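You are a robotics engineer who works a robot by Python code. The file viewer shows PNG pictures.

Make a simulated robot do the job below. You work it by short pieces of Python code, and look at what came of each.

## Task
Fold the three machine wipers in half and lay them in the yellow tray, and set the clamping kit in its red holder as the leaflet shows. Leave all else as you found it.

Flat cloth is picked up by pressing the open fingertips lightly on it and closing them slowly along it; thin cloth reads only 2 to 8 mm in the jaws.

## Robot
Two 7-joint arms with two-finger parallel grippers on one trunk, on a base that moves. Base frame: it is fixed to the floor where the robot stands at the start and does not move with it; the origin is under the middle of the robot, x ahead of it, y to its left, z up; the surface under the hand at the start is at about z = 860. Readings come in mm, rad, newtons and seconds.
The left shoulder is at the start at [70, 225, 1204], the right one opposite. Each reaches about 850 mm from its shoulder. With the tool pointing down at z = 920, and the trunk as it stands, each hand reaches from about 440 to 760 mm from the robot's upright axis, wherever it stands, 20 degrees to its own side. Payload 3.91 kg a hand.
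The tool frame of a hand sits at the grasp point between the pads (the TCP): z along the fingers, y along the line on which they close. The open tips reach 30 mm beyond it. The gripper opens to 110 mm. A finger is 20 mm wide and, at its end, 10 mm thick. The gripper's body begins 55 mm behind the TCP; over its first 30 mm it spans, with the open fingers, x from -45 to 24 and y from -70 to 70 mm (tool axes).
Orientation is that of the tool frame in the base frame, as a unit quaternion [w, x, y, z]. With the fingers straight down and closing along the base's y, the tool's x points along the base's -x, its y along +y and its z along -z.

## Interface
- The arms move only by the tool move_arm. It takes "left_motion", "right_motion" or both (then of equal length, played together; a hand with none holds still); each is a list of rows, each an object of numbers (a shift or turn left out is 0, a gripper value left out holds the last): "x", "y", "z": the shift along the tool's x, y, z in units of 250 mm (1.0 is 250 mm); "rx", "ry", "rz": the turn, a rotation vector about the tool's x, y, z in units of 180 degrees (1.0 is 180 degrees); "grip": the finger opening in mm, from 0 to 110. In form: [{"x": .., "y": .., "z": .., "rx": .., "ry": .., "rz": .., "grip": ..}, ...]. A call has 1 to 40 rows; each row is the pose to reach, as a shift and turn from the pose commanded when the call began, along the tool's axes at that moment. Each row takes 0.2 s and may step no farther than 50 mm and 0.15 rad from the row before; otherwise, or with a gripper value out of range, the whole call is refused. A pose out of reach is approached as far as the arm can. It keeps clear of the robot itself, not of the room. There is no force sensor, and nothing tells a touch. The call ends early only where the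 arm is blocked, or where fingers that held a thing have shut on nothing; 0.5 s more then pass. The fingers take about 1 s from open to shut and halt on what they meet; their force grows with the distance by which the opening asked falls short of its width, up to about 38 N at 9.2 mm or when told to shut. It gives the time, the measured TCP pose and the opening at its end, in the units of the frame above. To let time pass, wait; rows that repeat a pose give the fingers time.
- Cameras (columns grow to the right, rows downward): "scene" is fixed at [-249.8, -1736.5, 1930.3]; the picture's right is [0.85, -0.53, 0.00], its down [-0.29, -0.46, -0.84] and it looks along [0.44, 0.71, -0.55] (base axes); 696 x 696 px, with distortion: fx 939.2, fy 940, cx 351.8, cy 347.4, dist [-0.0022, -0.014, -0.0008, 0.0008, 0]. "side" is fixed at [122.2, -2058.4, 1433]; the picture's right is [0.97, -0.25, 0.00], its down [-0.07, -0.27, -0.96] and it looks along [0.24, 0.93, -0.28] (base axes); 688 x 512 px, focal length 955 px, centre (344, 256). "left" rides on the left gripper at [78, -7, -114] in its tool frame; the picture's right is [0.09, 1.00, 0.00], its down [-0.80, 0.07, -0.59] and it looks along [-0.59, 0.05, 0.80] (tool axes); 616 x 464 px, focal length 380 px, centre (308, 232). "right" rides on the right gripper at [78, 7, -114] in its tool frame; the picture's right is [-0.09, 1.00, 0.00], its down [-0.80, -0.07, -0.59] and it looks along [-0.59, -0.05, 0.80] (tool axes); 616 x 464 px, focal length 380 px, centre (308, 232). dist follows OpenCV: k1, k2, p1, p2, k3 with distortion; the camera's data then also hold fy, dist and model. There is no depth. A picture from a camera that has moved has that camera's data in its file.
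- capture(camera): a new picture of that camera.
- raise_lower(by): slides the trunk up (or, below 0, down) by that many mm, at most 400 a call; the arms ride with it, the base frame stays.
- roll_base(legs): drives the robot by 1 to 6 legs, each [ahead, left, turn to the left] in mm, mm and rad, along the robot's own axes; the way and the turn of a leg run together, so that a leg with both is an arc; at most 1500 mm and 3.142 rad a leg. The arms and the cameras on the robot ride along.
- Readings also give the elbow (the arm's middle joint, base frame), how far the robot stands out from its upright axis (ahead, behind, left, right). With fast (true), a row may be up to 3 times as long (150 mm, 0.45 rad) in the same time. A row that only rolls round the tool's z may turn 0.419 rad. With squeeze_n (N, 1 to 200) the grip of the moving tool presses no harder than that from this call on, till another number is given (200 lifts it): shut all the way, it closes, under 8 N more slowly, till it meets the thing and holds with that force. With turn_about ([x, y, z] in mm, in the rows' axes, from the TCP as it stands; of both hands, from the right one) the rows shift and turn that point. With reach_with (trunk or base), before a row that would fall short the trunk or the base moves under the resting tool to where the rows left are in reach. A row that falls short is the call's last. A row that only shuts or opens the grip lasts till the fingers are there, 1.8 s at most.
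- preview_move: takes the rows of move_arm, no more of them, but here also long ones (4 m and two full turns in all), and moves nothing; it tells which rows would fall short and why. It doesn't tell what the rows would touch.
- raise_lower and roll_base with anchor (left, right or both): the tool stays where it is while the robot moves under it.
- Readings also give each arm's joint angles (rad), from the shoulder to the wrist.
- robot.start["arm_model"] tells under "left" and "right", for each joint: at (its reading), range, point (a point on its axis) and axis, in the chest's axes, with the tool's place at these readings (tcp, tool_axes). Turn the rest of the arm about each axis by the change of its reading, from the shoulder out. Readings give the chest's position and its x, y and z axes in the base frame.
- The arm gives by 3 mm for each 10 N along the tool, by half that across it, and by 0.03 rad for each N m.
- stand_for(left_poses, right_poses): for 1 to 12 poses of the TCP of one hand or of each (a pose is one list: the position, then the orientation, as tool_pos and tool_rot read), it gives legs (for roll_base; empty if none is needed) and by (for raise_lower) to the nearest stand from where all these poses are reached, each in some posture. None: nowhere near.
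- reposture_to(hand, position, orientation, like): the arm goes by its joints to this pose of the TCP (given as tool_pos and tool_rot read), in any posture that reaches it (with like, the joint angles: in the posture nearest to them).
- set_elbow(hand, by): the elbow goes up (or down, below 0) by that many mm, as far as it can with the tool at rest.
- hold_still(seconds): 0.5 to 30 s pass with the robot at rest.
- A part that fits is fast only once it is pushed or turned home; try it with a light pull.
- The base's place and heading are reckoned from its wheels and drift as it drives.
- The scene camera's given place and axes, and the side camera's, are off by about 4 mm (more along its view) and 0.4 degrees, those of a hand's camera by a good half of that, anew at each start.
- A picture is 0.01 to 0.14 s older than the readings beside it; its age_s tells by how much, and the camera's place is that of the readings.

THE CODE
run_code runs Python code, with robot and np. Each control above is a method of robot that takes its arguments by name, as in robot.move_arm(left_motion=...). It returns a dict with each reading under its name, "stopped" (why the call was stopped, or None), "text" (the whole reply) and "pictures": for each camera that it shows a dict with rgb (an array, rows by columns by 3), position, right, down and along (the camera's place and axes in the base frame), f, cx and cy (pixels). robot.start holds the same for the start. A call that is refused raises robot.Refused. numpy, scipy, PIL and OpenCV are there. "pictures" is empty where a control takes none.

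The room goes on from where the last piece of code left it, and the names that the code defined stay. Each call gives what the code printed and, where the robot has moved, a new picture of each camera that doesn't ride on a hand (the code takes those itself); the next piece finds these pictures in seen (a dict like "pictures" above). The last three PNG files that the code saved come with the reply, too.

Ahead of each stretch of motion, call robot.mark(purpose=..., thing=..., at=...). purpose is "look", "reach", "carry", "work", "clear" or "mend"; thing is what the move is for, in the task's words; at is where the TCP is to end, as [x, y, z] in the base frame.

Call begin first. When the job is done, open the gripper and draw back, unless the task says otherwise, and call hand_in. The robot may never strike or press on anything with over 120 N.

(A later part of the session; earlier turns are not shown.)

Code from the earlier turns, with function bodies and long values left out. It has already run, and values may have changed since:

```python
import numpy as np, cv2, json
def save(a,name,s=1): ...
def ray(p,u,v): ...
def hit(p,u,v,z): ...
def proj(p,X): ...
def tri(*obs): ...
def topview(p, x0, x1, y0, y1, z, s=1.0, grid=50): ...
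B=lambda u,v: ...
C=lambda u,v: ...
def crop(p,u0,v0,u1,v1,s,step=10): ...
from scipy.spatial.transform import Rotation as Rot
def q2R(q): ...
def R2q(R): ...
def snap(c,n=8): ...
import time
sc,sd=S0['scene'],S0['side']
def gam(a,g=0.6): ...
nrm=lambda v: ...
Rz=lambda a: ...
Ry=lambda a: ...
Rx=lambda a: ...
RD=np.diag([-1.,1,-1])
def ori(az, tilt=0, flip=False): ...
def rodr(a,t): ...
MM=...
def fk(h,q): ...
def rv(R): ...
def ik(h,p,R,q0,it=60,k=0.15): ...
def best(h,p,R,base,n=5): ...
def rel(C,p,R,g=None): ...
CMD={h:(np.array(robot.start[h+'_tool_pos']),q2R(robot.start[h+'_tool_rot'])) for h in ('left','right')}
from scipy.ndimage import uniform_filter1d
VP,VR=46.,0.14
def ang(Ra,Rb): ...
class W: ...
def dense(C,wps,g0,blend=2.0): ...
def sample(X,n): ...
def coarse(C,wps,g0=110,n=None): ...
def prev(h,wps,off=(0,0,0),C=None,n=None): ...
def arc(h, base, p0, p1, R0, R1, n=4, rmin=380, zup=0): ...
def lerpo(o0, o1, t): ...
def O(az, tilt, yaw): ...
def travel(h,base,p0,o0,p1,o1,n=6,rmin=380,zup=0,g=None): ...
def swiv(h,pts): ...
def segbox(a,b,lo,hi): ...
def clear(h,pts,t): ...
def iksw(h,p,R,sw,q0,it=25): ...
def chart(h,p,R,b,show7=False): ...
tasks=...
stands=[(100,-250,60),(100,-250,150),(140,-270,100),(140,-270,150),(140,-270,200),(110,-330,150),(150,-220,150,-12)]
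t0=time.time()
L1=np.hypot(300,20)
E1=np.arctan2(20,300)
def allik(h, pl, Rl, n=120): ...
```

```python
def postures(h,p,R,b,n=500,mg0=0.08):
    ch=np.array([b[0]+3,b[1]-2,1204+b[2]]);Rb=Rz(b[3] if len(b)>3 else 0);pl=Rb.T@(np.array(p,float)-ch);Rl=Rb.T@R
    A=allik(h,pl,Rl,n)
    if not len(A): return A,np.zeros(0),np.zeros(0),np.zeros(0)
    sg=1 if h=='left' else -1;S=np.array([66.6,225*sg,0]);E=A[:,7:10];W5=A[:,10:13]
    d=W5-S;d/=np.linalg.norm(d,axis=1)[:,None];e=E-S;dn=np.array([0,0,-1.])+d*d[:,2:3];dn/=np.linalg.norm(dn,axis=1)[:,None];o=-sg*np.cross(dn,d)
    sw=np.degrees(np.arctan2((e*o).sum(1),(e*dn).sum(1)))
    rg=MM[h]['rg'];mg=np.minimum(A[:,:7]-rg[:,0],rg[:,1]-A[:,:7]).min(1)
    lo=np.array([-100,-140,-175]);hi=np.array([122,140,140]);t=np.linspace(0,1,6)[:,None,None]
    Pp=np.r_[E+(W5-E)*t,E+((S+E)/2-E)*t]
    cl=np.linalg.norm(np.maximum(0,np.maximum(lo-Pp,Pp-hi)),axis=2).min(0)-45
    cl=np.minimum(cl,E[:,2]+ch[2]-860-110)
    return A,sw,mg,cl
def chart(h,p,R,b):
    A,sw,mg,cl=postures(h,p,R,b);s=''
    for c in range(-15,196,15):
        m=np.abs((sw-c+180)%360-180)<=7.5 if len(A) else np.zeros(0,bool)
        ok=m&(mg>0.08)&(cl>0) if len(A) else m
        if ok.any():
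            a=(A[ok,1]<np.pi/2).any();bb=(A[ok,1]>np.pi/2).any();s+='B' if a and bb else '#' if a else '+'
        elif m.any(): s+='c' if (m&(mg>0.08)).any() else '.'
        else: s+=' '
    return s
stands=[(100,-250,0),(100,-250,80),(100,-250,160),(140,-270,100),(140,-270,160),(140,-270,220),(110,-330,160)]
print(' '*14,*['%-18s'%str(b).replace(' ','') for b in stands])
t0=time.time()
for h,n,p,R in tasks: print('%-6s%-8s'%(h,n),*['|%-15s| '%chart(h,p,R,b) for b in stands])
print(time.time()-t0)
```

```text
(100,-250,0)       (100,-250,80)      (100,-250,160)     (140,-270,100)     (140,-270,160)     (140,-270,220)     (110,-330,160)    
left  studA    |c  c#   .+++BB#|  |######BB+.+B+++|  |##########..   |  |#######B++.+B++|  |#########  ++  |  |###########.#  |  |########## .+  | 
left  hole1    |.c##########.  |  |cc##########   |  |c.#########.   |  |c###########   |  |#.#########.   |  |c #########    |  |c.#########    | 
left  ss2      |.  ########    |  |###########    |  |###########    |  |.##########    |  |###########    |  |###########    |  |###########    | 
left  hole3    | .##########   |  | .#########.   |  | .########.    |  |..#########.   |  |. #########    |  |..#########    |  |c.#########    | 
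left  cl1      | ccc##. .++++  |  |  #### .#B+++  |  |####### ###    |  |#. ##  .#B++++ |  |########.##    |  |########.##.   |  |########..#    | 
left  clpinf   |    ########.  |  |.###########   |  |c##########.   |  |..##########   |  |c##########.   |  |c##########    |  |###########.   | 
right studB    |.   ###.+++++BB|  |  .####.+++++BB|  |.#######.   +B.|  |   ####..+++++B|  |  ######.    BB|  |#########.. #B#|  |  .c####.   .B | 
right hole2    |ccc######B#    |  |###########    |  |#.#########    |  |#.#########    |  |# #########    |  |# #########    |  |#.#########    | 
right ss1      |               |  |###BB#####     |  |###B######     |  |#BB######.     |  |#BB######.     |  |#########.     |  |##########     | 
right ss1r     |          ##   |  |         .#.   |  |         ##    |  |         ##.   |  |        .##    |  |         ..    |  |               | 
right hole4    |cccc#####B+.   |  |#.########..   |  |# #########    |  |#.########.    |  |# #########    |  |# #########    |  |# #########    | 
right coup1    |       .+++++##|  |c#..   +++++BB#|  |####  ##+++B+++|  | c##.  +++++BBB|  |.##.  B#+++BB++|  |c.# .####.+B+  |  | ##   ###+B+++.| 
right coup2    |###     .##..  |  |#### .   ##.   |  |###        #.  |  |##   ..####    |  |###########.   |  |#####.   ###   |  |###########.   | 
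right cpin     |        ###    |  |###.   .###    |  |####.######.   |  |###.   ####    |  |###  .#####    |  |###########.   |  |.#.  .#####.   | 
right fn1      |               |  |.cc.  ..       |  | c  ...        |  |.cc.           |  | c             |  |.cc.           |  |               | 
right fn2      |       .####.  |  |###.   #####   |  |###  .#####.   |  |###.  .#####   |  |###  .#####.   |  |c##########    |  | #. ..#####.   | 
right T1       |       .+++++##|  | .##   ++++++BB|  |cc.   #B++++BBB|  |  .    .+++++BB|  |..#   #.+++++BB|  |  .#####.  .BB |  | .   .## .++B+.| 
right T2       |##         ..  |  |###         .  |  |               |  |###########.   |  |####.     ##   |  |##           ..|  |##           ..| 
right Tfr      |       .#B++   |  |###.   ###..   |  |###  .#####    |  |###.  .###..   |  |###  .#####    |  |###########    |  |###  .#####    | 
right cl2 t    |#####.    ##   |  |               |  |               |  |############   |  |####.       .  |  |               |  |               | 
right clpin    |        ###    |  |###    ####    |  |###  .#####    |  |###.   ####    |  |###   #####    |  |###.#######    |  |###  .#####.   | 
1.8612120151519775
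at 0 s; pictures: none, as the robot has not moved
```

```python
def T(az,t=30): return O(az,t,az+180)
def at(g,R,d=22): return np.array(g,float)-d*R[:,2]
tk=[('left','studA',(315,360,866),O(90,40,90)),('left','hole1',(703,-350,985),T(-30,50)),
('left','ss2',(635,-220,866),O(-66,40,-66)),('left','hole3',(703,-452,925),T(-30,50)),
('left','cl1',(455,295,870),T(90)),('left','clpinf',(582,-428,900),T(-90)),('left','clpinr',(640,-428,900),T(-90)),('left','cl1 end',(455,295,870),T(0)),('left','clpinr0',(640,-428,900),T(0)),
('left','fn1',(383,-60,872),T(-60)),('left','fn1',(383,-60,872),T(0)),('left','fpin',(638,-592,900),T(-50)),
('right','studB',(380,-770,866),O(-8,40,-8)),('right','hole2',(703,-400,985),T(10,50)),
('right','ss1',(435,-310,866),O(30,40,30)),('right','hole4',(703,-504,925),T(0,50)),
('right','coup1',(322,-712,885),T(-60)),('right','coup2',(660,-783,885),T(-30)),('right','cpin',(697,-592,920),T(0)),
('right','fn1',(383,-60,872),T(60)),('right','fn1',(383,-60,872),T(90)),('right','fn2',(552,-265,872),T(30)),('right','fpin',(638,-652,900),T(0)),
('right','T1',(250,-710,872),T(-110)),('right','T1',(250,-710,872),T(-20)),('right','T2',(770,-555,872),T(-30)),('right','Tfr',(582,-590,890),T(0)),('right','Tfr',(582,-590,890),T(90)),('right','Tfr',(582,-590,890),T(-90)),('right','cl2 t',(835,-775,870),T(-33)),('right','clpin',(582,-428,900),T(90))]
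stands=[(100,-250,120),(100,-300,120),(140,-270,100),(140,-300,140),(140,-340,140),(160,-320,170),(120,-360,100)]
print(' '*14,*['%-18s'%str(b).replace(' ','') for b in stands])
for h,n,p,R in tk: print('%-6s%-8s'%(h,n),*['|%-15s| '%chart(h,at(p,R),R,b) for b in stands])
```

```text
(100,-250,120)     (100,-300,120)     (140,-270,100)     (140,-300,140)     (140,-340,140)     (160,-320,170)     (120,-360,100)    
left  studA    |######### B++. |  |#########+ B++ |  |#######B++.+B++|  |#########.+.B+ |  |#########.+.++ |  |#########. .+. |  |######BB+++ BB+| 
left  hole1    |c.##########   |  |c.#########.   |  |c###########   |  |#.#########.   |  |#.#########    |  |# #########    |  |c##########    | 
left  ss2      |###########    |  |###########    |  |.##########    |  |###########    |  |.##########    |  |###########    |  |  .########    | 
left  hole3    |  #########    |  |..#########.   |  |..#########.   |  |c.#########.   |  |c.#########.   |  |c #########    |  |c.#########.   | 
left  cl1      |##.##.####.    |  |##.####### ..  |  |#..##.###B++++ |  |##########..   |  |##########...  |  |#.#########    |  |#########B++++.| 
left  clpinf   |..#########.   |  |.##########.   |  |..#########.   |  |.##########.   |  | .#########.   |  |c.#########    |  |   .#######.   | 
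left  clpinr   |.. ########.   |  |#..########.   |  |.##########.   |  |c #########.   |  |c #########.   |  |#..########    |  |  .########.   | 
left  cl1 end  |  ###BB#B++BB++|  | .###BB#B++BB++|  |#  ##BBB++++BBB|  | .###BBB#+++BB+|  |# .#BBBB#+++BB.|  |#. ##BB##..+B+ |  |  .BBBBBB+++BBB| 
left  clpinr0  |  .###..       |  |  ########.    |  |  c######.     |  | .########     |  |.c#########    |  |..########.    |  |.cc#########   | 
left  fn1      |   .######     |  |.   .####B+++. |  |.   .###.+B++. |  |.    .###.B+.  |  |.    .##. +B++ |  |       .#. +   |  |     .##+++BB++| 
left  fn1      | .###BBB###    |  |..  #####BB#   |  |            ...|  |       ...#BB# |  |      ..   #B  |  |         ..#BB#|  |    c##.   +B+ | 
left  fpin     |               |  |               |  |               |  |               |  | .#######.     |  | ..###..       |  | c########.    | 
right studB    |  ######..+++BB|  | .######  .++BB|  |   ####..+++++B|  |  ######    +BB|  |   .c###     +B|  |  .c####.      |  |   .c##.   .+BB| 
right hole2    |#.#########    |  |#.#########    |  |#.#########    |  |#.#########    |  |###########.   |  |#.#########    |  |###########.   | 
right ss1      |###BB#####     |  |##########     |  |#BB######.     |  |#########.     |  |##########     |  |########.      |  |##########.    | 
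right hole4    |#.#########    |  |# #########    |  |#.########.    |  |# #########    |  |# #########    |  |# #########    |  |#.#########    | 
right coup1    |  .c###. ++BB+.|  | .c####.  B+.  |  |     c#.  ++BB+|  |    .c#.    B+ |  |............#B |  |       c..   B |  |..     ... ... | 
right coup2    |###########    |  |###########    |  |##########.++. |  |###########    |  |###########    |  |#.#########    |  |##########...  | 
right cpin     |###########.   |  |###########    |  |##########++   |  |##########.    |  |###########    |  |###########    |  |###########    | 
right fn1      |##########     |  |#########      |  |#########.     |  |########.      |  |cc#####.       |  |#.#####.       |  |ccc###.        | 
right fn1      |###########.   |  |c#########.    |  |##########.    |  |#########.     |  |cc######.      |  |#.#######      |  |.cc#####.      | 
right fn2      |###########    |  |###########.   |  |###########.   |  |#.#########    |  |###########.   |  |#.#########    |  |############   | 
right fpin     |##########...  |  |########## ..  |  |#########B+++  |  |########## ..  |  |##########.    |  |##########.    |  |##########..   | 
right T1       |    ####.#..   |  |    ######     |  |     ##..+++.  |  |.     ## ##    |  |     ###.##BB  |  |#.     #####   |  |   .###..#B#   | 
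right T1       |   .c##.  . .++|  |      c.      +|  |     .c.     .+|  |       .       |  |               |  |        .      |  |               | 
right T2       |#.#########.   |  |#.#########.   |  |###########    |  |#.#########    |  |#.#########    |  |###########    |  |###########.   | 
right Tfr      |c#########...  |  |########## .   |  |##########+++  |  |c#########     |  |#.########.    |  |c.########.    |  |########## .   | 
right Tfr      |        ###    |  |.     .####    |  |      .###.... |  |.     .####    |  |.    .#####    |  |#     .####    |  |     .####...  | 
right Tfr      | .####  .##    |  |  ###.   ##    |  |  .##.   ##    |  |  ####  .##    |  |  ###.   ##    |  |  ####  .##    |  |         ##.   | 
right cl2 t    |               |  |               |  |############   |  |############   |  |############   |  |############   |  |###########.   | 
right clpin    |.    ######    |  |c   .######    |  |     #####..   |  |c   .######    |  |#.  #######    |  |#   #######    |  |c   .######    |
at 0 s; pictures: none, as the robot has not moved
```

```python
def short(r):
    n,t=r
    return n,('OK' if t.startswith('every') else t.split('fall short: ')[-1].split('; another')[0].split('; with reach')[0].replace(', ',',').replace('(1 is at the shoulder)',''))
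for b in [(125,-260,120),(110,-260,150)]:
    b=np.array(b,float);print('== stand',b)
    s=CMD['left'][0]+b
    for rmin in (380,440):
      for mid in (0,30,45):
        w=[W((520,-130,1080),O(15,mid,20)),W((510,110,1030),O(55,max(mid,20),55)),W((400,270,980),O(80,40,80)),W((315,320,940),O(90,40,90)),W((315,346,883),O(90,40,90)),W((315,340,960),O(90,40,90))]
        w+=travel('left',b,(315,340,960),(90,40,90),(690,-345,1020),(-30,50,150),rmin=rmin)+[W((690,-345,955),O(-30,50,150))]
        print('L',rmin,mid,short(prev('left',w,b)))
    for yawA,yawH in [(-8,190),(-8,-170),(172,10)]:
        s=CMD['right'][0]+b
        w=travel('right',b,s,(0,0,0),(350,-770,960),(-8,40,yawA),rmin=250)+[W((365,-770,886),O(-8,40,yawA)),W((380,-770,970),O(-8,40,yawA))]
        w+=travel('right',b,(380,-770,970),(-8,40,yawA),(690,-500,1020),(10,50,yawH),rmin=300)+[W((690,-500,955),O(10,50,yawH))]
        print('R',yawA,yawH,short(prev('right',w,b)))
```

```text
== stand [ 125. -260.  120.]
L 380 0 (40, 'row 13,14,15,16 (row 13: joint 3,5 at its end ; short by 34.0 mm and 0.087 rad')
L 380 30 (40, 'row 14 (row 14: joint 3,5 at its end ; short by 48.0 mm and 0.14 rad')
L 380 45 (40, 'row 12,13,14,15,16,17,18 (row 12: joint 3,5 at its end ; short by 45.0 mm and 0.105 rad')
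L 440 0 (40, 'row 13,14,15,16 (row 13: joint 3,5 at its end ; short by 49.0 mm and 0.14 rad')
L 440 30 (40, 'row 13,14,15 (row 13: joint 3,5 at its end ; short by 49.0 mm and 0.122 rad')
L 440 45 (40, 'row 11,12,13,14,15 (row 11: joint 3,5 at its end ; short by 9.0 mm and 0.017 rad')
R -8 190 (38, 'row 35,36,37,38 (row 35: joint 5,7 at its end ; short by 5.0 mm and 1.78 rad')
R -8 -170 (35, 'row 23,24,25,26,27,28,29,30,31,32,33,34,35 (row 23: joint 3,7 at its end ; short by 11.0 mm and 0.07 rad')
R 172 10 (40, 'OK')
== stand [ 110. -260.  150.]
L 380 0 (40, 'OK')
L 380 30 (40, 'OK')
L 380 45 (40, 'OK')
L 440 0 (40, 'OK')
L 440 30 (40, 'OK')
L 440 45 (40, 'OK')
R -8 190 (39, 'row 36,37 (row 36: joint 5,7 at its end ; short by 4.0 mm and 1.553 rad')
R -8 -170 (35, 'row 22,23,24,25,26,27,28,29,30,31,32,33,34,35 (row 22: joint 7 at its end ; short by 6.0 mm and 0.035 rad')
R 172 10 (40, 'OK')
at 0 s; pictures: scene, side
```

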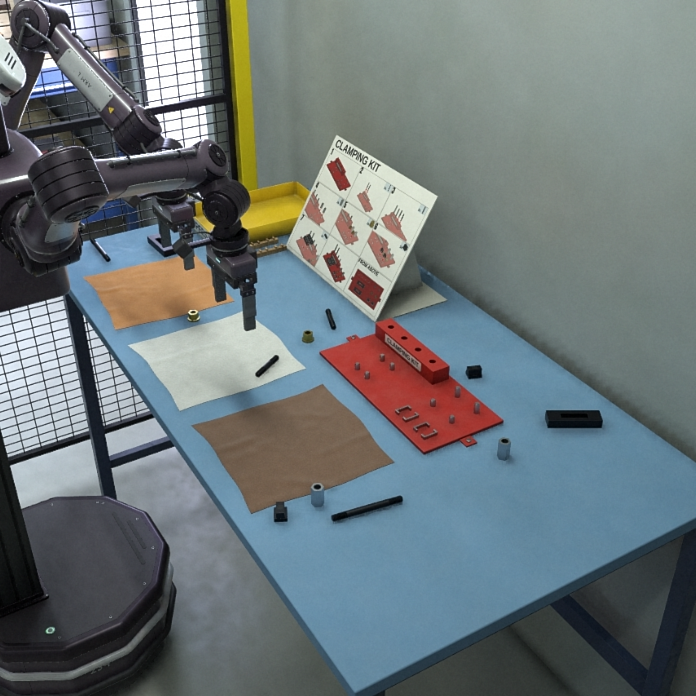

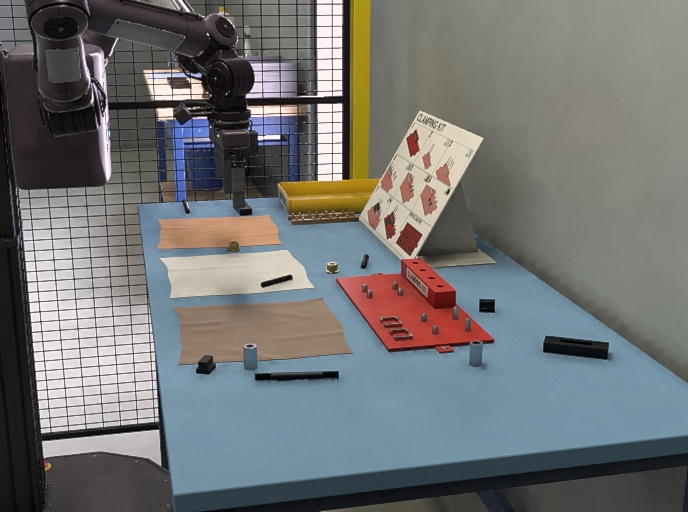

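```python
LOG=[]
def show(r):
    print('t',r['time'],'stopped',r['stopped'],'base',r['robot x, y, heading'],'chest',r['chest position'])
    for h in ('left','right'):
        print(' ',h,r[h+'_tool_pos'],r[h+'_tool_rot'],'open',r[h+'_opening'],'q',np.round(r[h+'_joint angles'],2).tolist(),'elbow',r[h+'_elbow'])
    extra={k:v for k,v in r.items() if not any(k.startswith(s) for s in ('left_','right_','chest','robot x','stands','trunk travel','time','text','pictures','stopped'))}
    if extra: print(extra)
robot.mark(purpose='reach',thing='long studs of the clamping kit',at=[365,-768,886])
r=robot.raise_lower(by=150); show(r); LOG.append(r)
S1={c:snap(c,8) for c in ('left','right')}
r=robot.roll_base(legs=[[110,-260,0]]); show(r); LOG.append(r); LAST=r
S2={c:snap(c,8) for c in ('left','right','scene','side')}
save(np.hstack([S1['left']['rgb'],S1['right']['rgb']]),'a.png',1.25)
save(np.hstack([S2['left']['rgb'],S2['right']['rgb']]),'b.png',1.25)
```

```text
t 2.4 stopped None base [0.4, -4.0, 0.005] chest [4.2, -2.9, 1353.3]
  left [373.1, -48.5, 1188.8] [-0.002, -0.001, 1.0, 0.002] open 110.0 q [2.63, -0.08, -2.24, 1.94, -0.49, 0.75, -2.63] elbow [227.0, 185.0, 1607.0]
  right [349.4, -376.1, 1223.3] [-0.002, 0.001, 1.0, 0.001] open 110.0 q [0.13, 2.25, -0.01, 2.2, -1.23, 0.61, 2.27] elbow [66.0, -458.0, 1544.0]
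t 5.0 stopped None base [117.3, -256.3, -0.0] chest [118.8, -261.5, 1353.3]
  left [487.5, -307.8, 1189.1] [-0.002, 0.0, 1.0, 0.003] open 110.0 q [2.63, -0.08, -2.24, 1.94, -0.49, 0.75, -2.63] elbow [342.0, -72.0, 1607.0]
  right [463.5, -635.6, 1223.0] [-0.002, 0.002, 1.0, 0.002] open 110.0 q [0.13, 2.25, -0.01, 2.2, -1.23, 0.61, 2.26] elbow [180.0, -715.0, 1543.0]
at 5 s; pictures: scene, side, a.png, b.png
```

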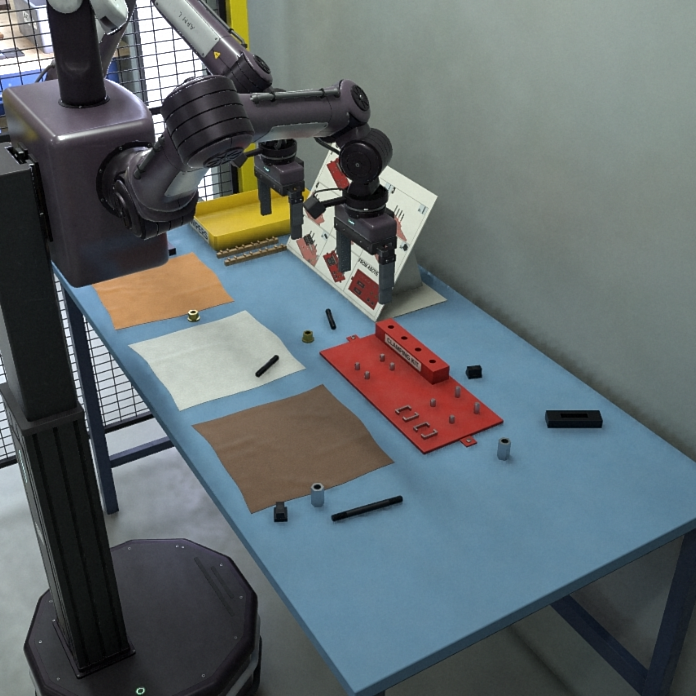

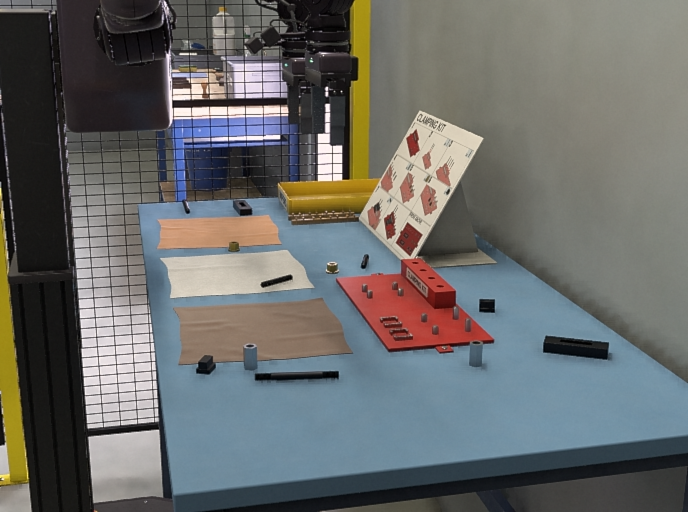

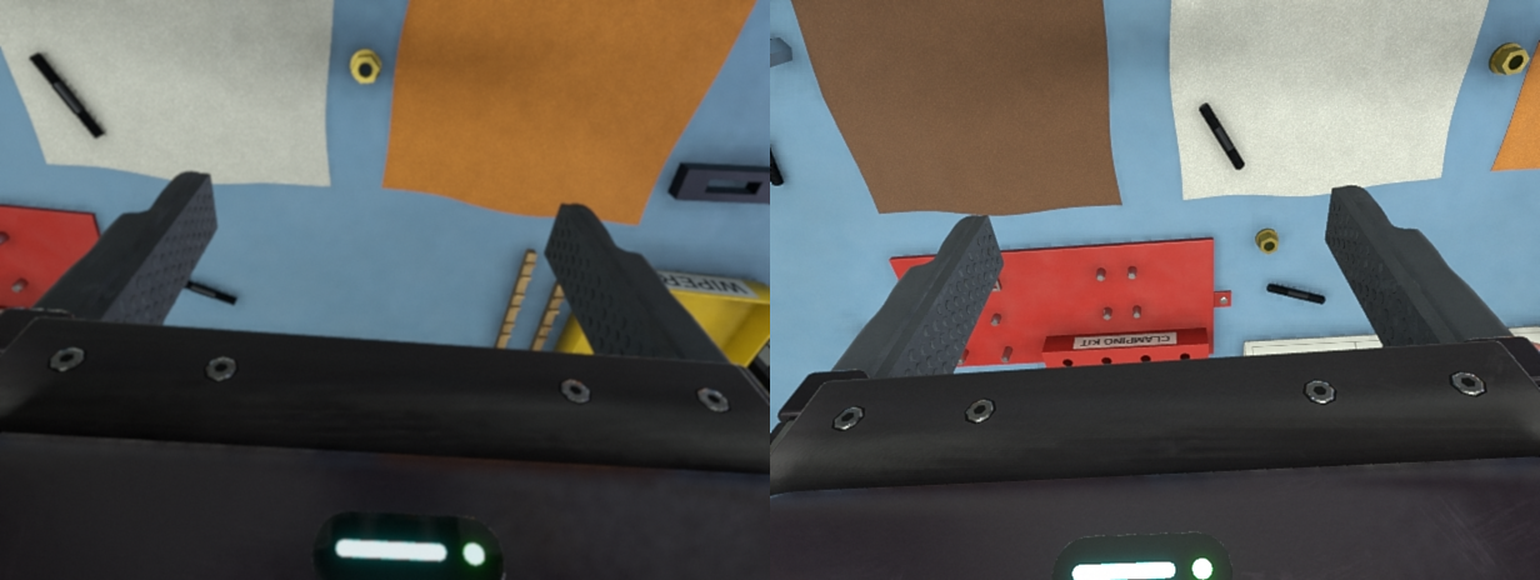

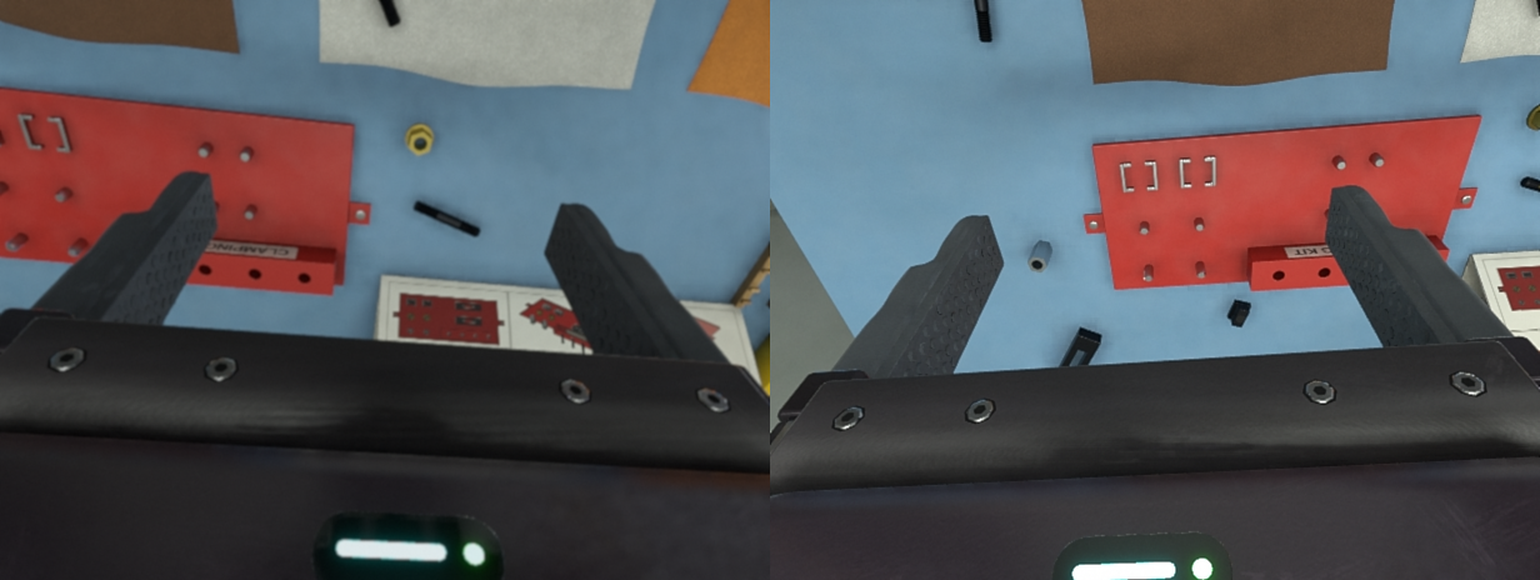

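```python
save(gam(crop(S2['left'],0,10,400,280,4,20),0.75),'a.png')
save(gam(crop(S2['right'],200,40,600,300,4,20),0.7),'b.png')
save(gam(crop(S2['left'],305,220,480,285,9,20),0.7)[::-1,::-1],'c.png')
```

```text
at 5 s; pictures: a.png, b.png, c.png
```

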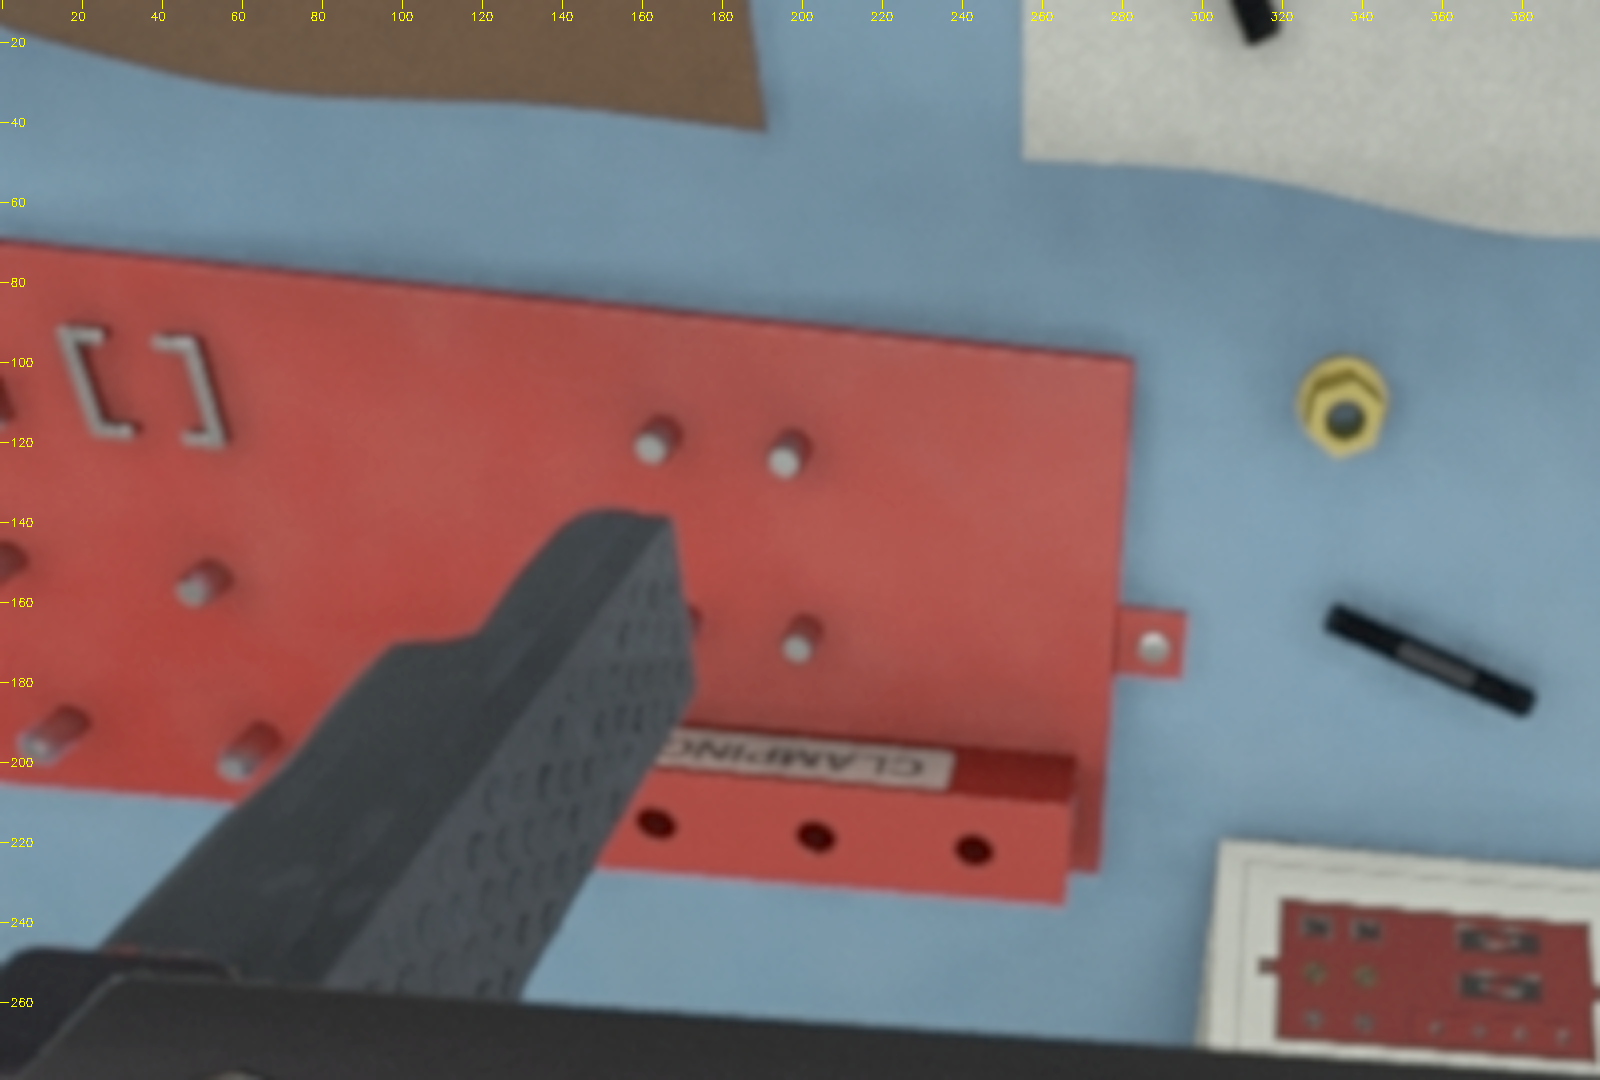

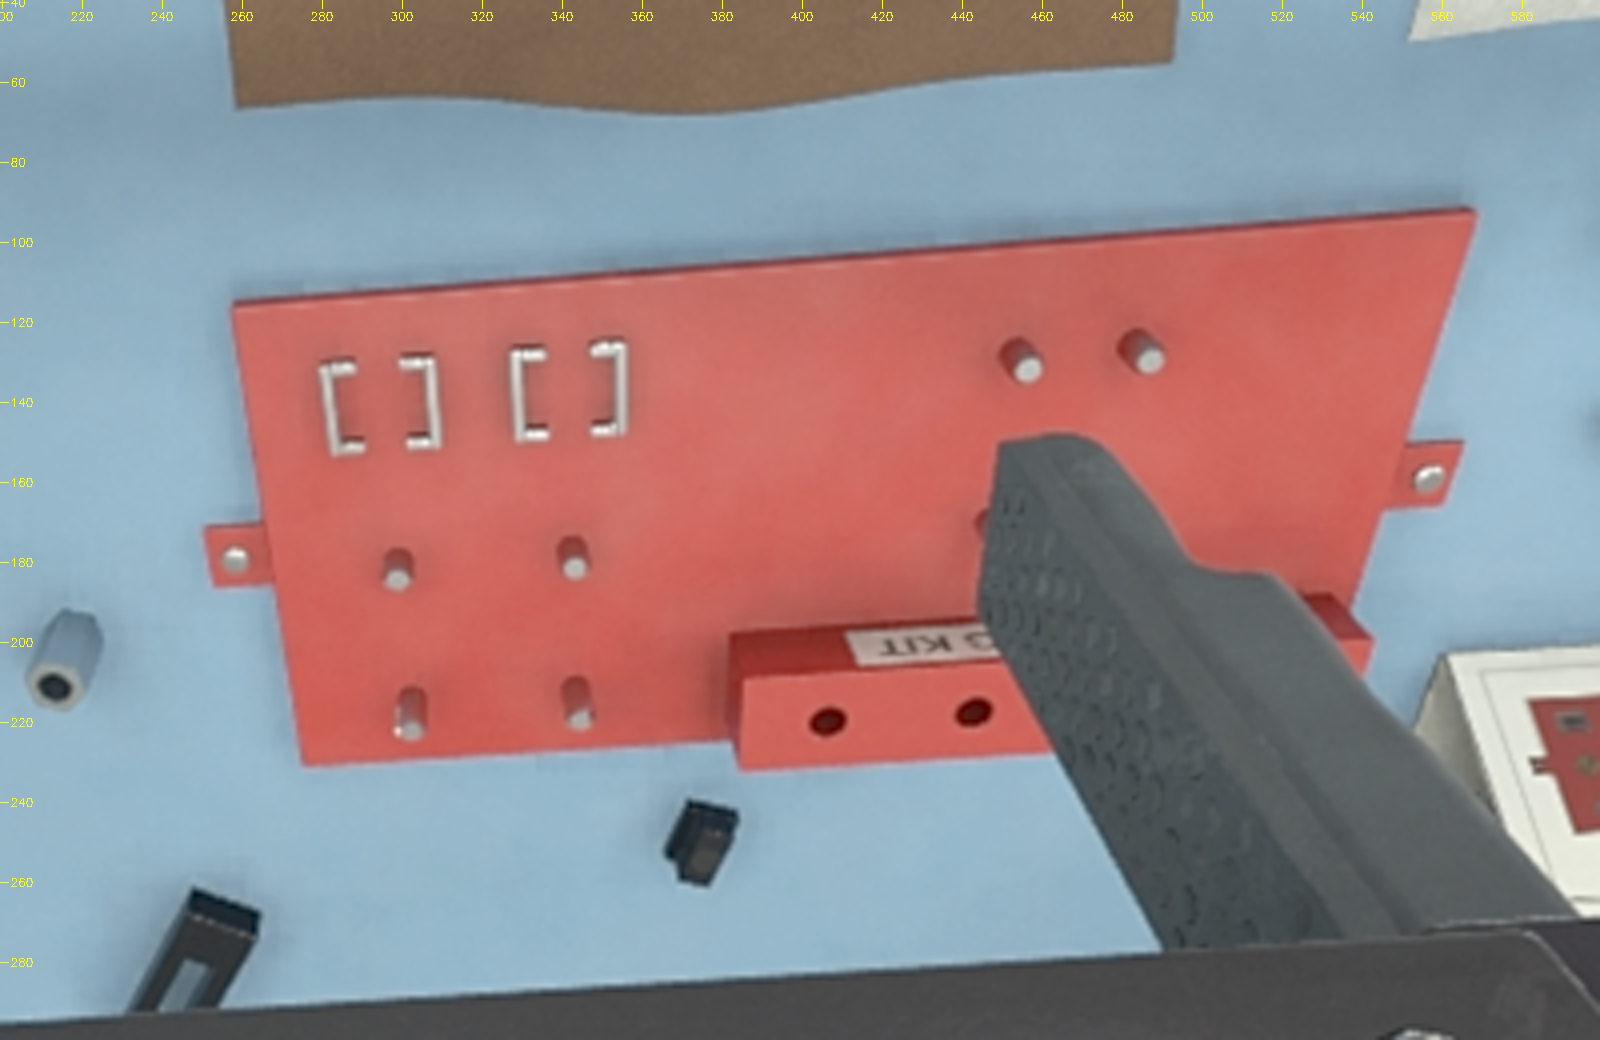

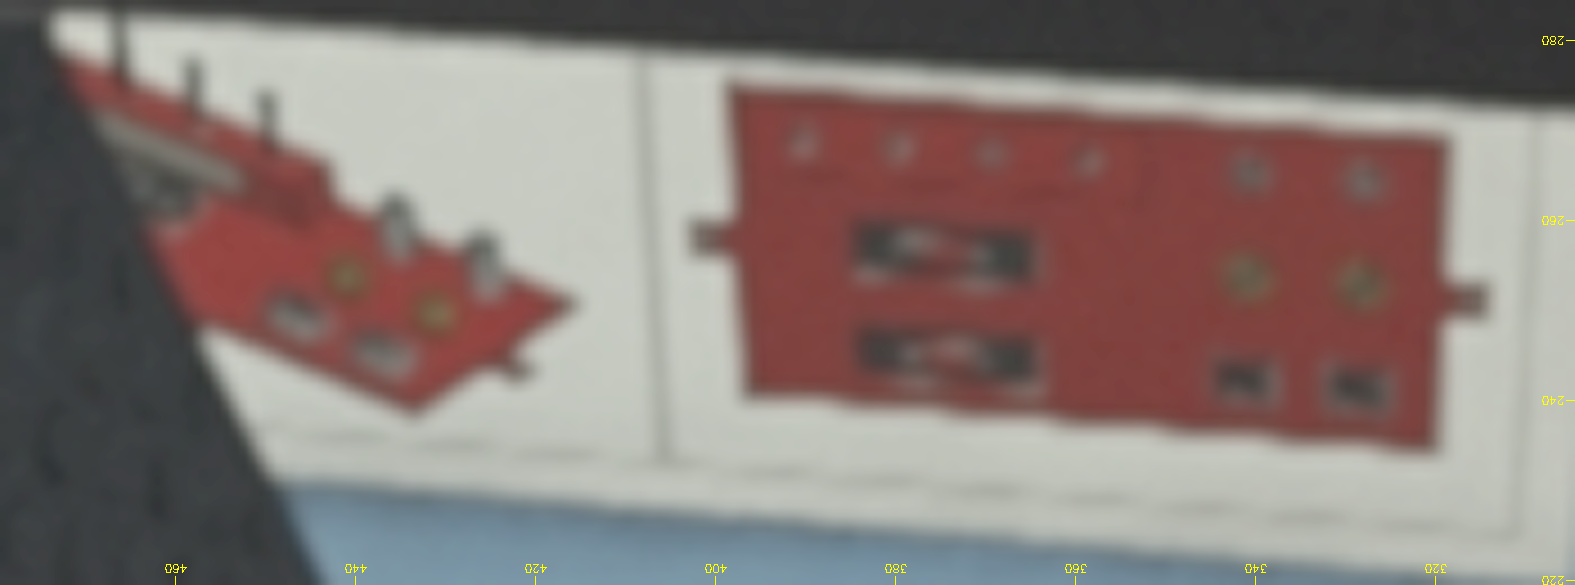

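```python
save(gam(crop(S1['right'],70,20,616,310,3,20),0.7),'a.png')
save(gam(crop(sc,310,310,520,470,7,10),0.7),'b.png')
save(gam(crop(sd,320,245,510,375,8,10),0.7),'c.png')
```

```text
at 5 s; pictures: a.png, b.png, c.png
```

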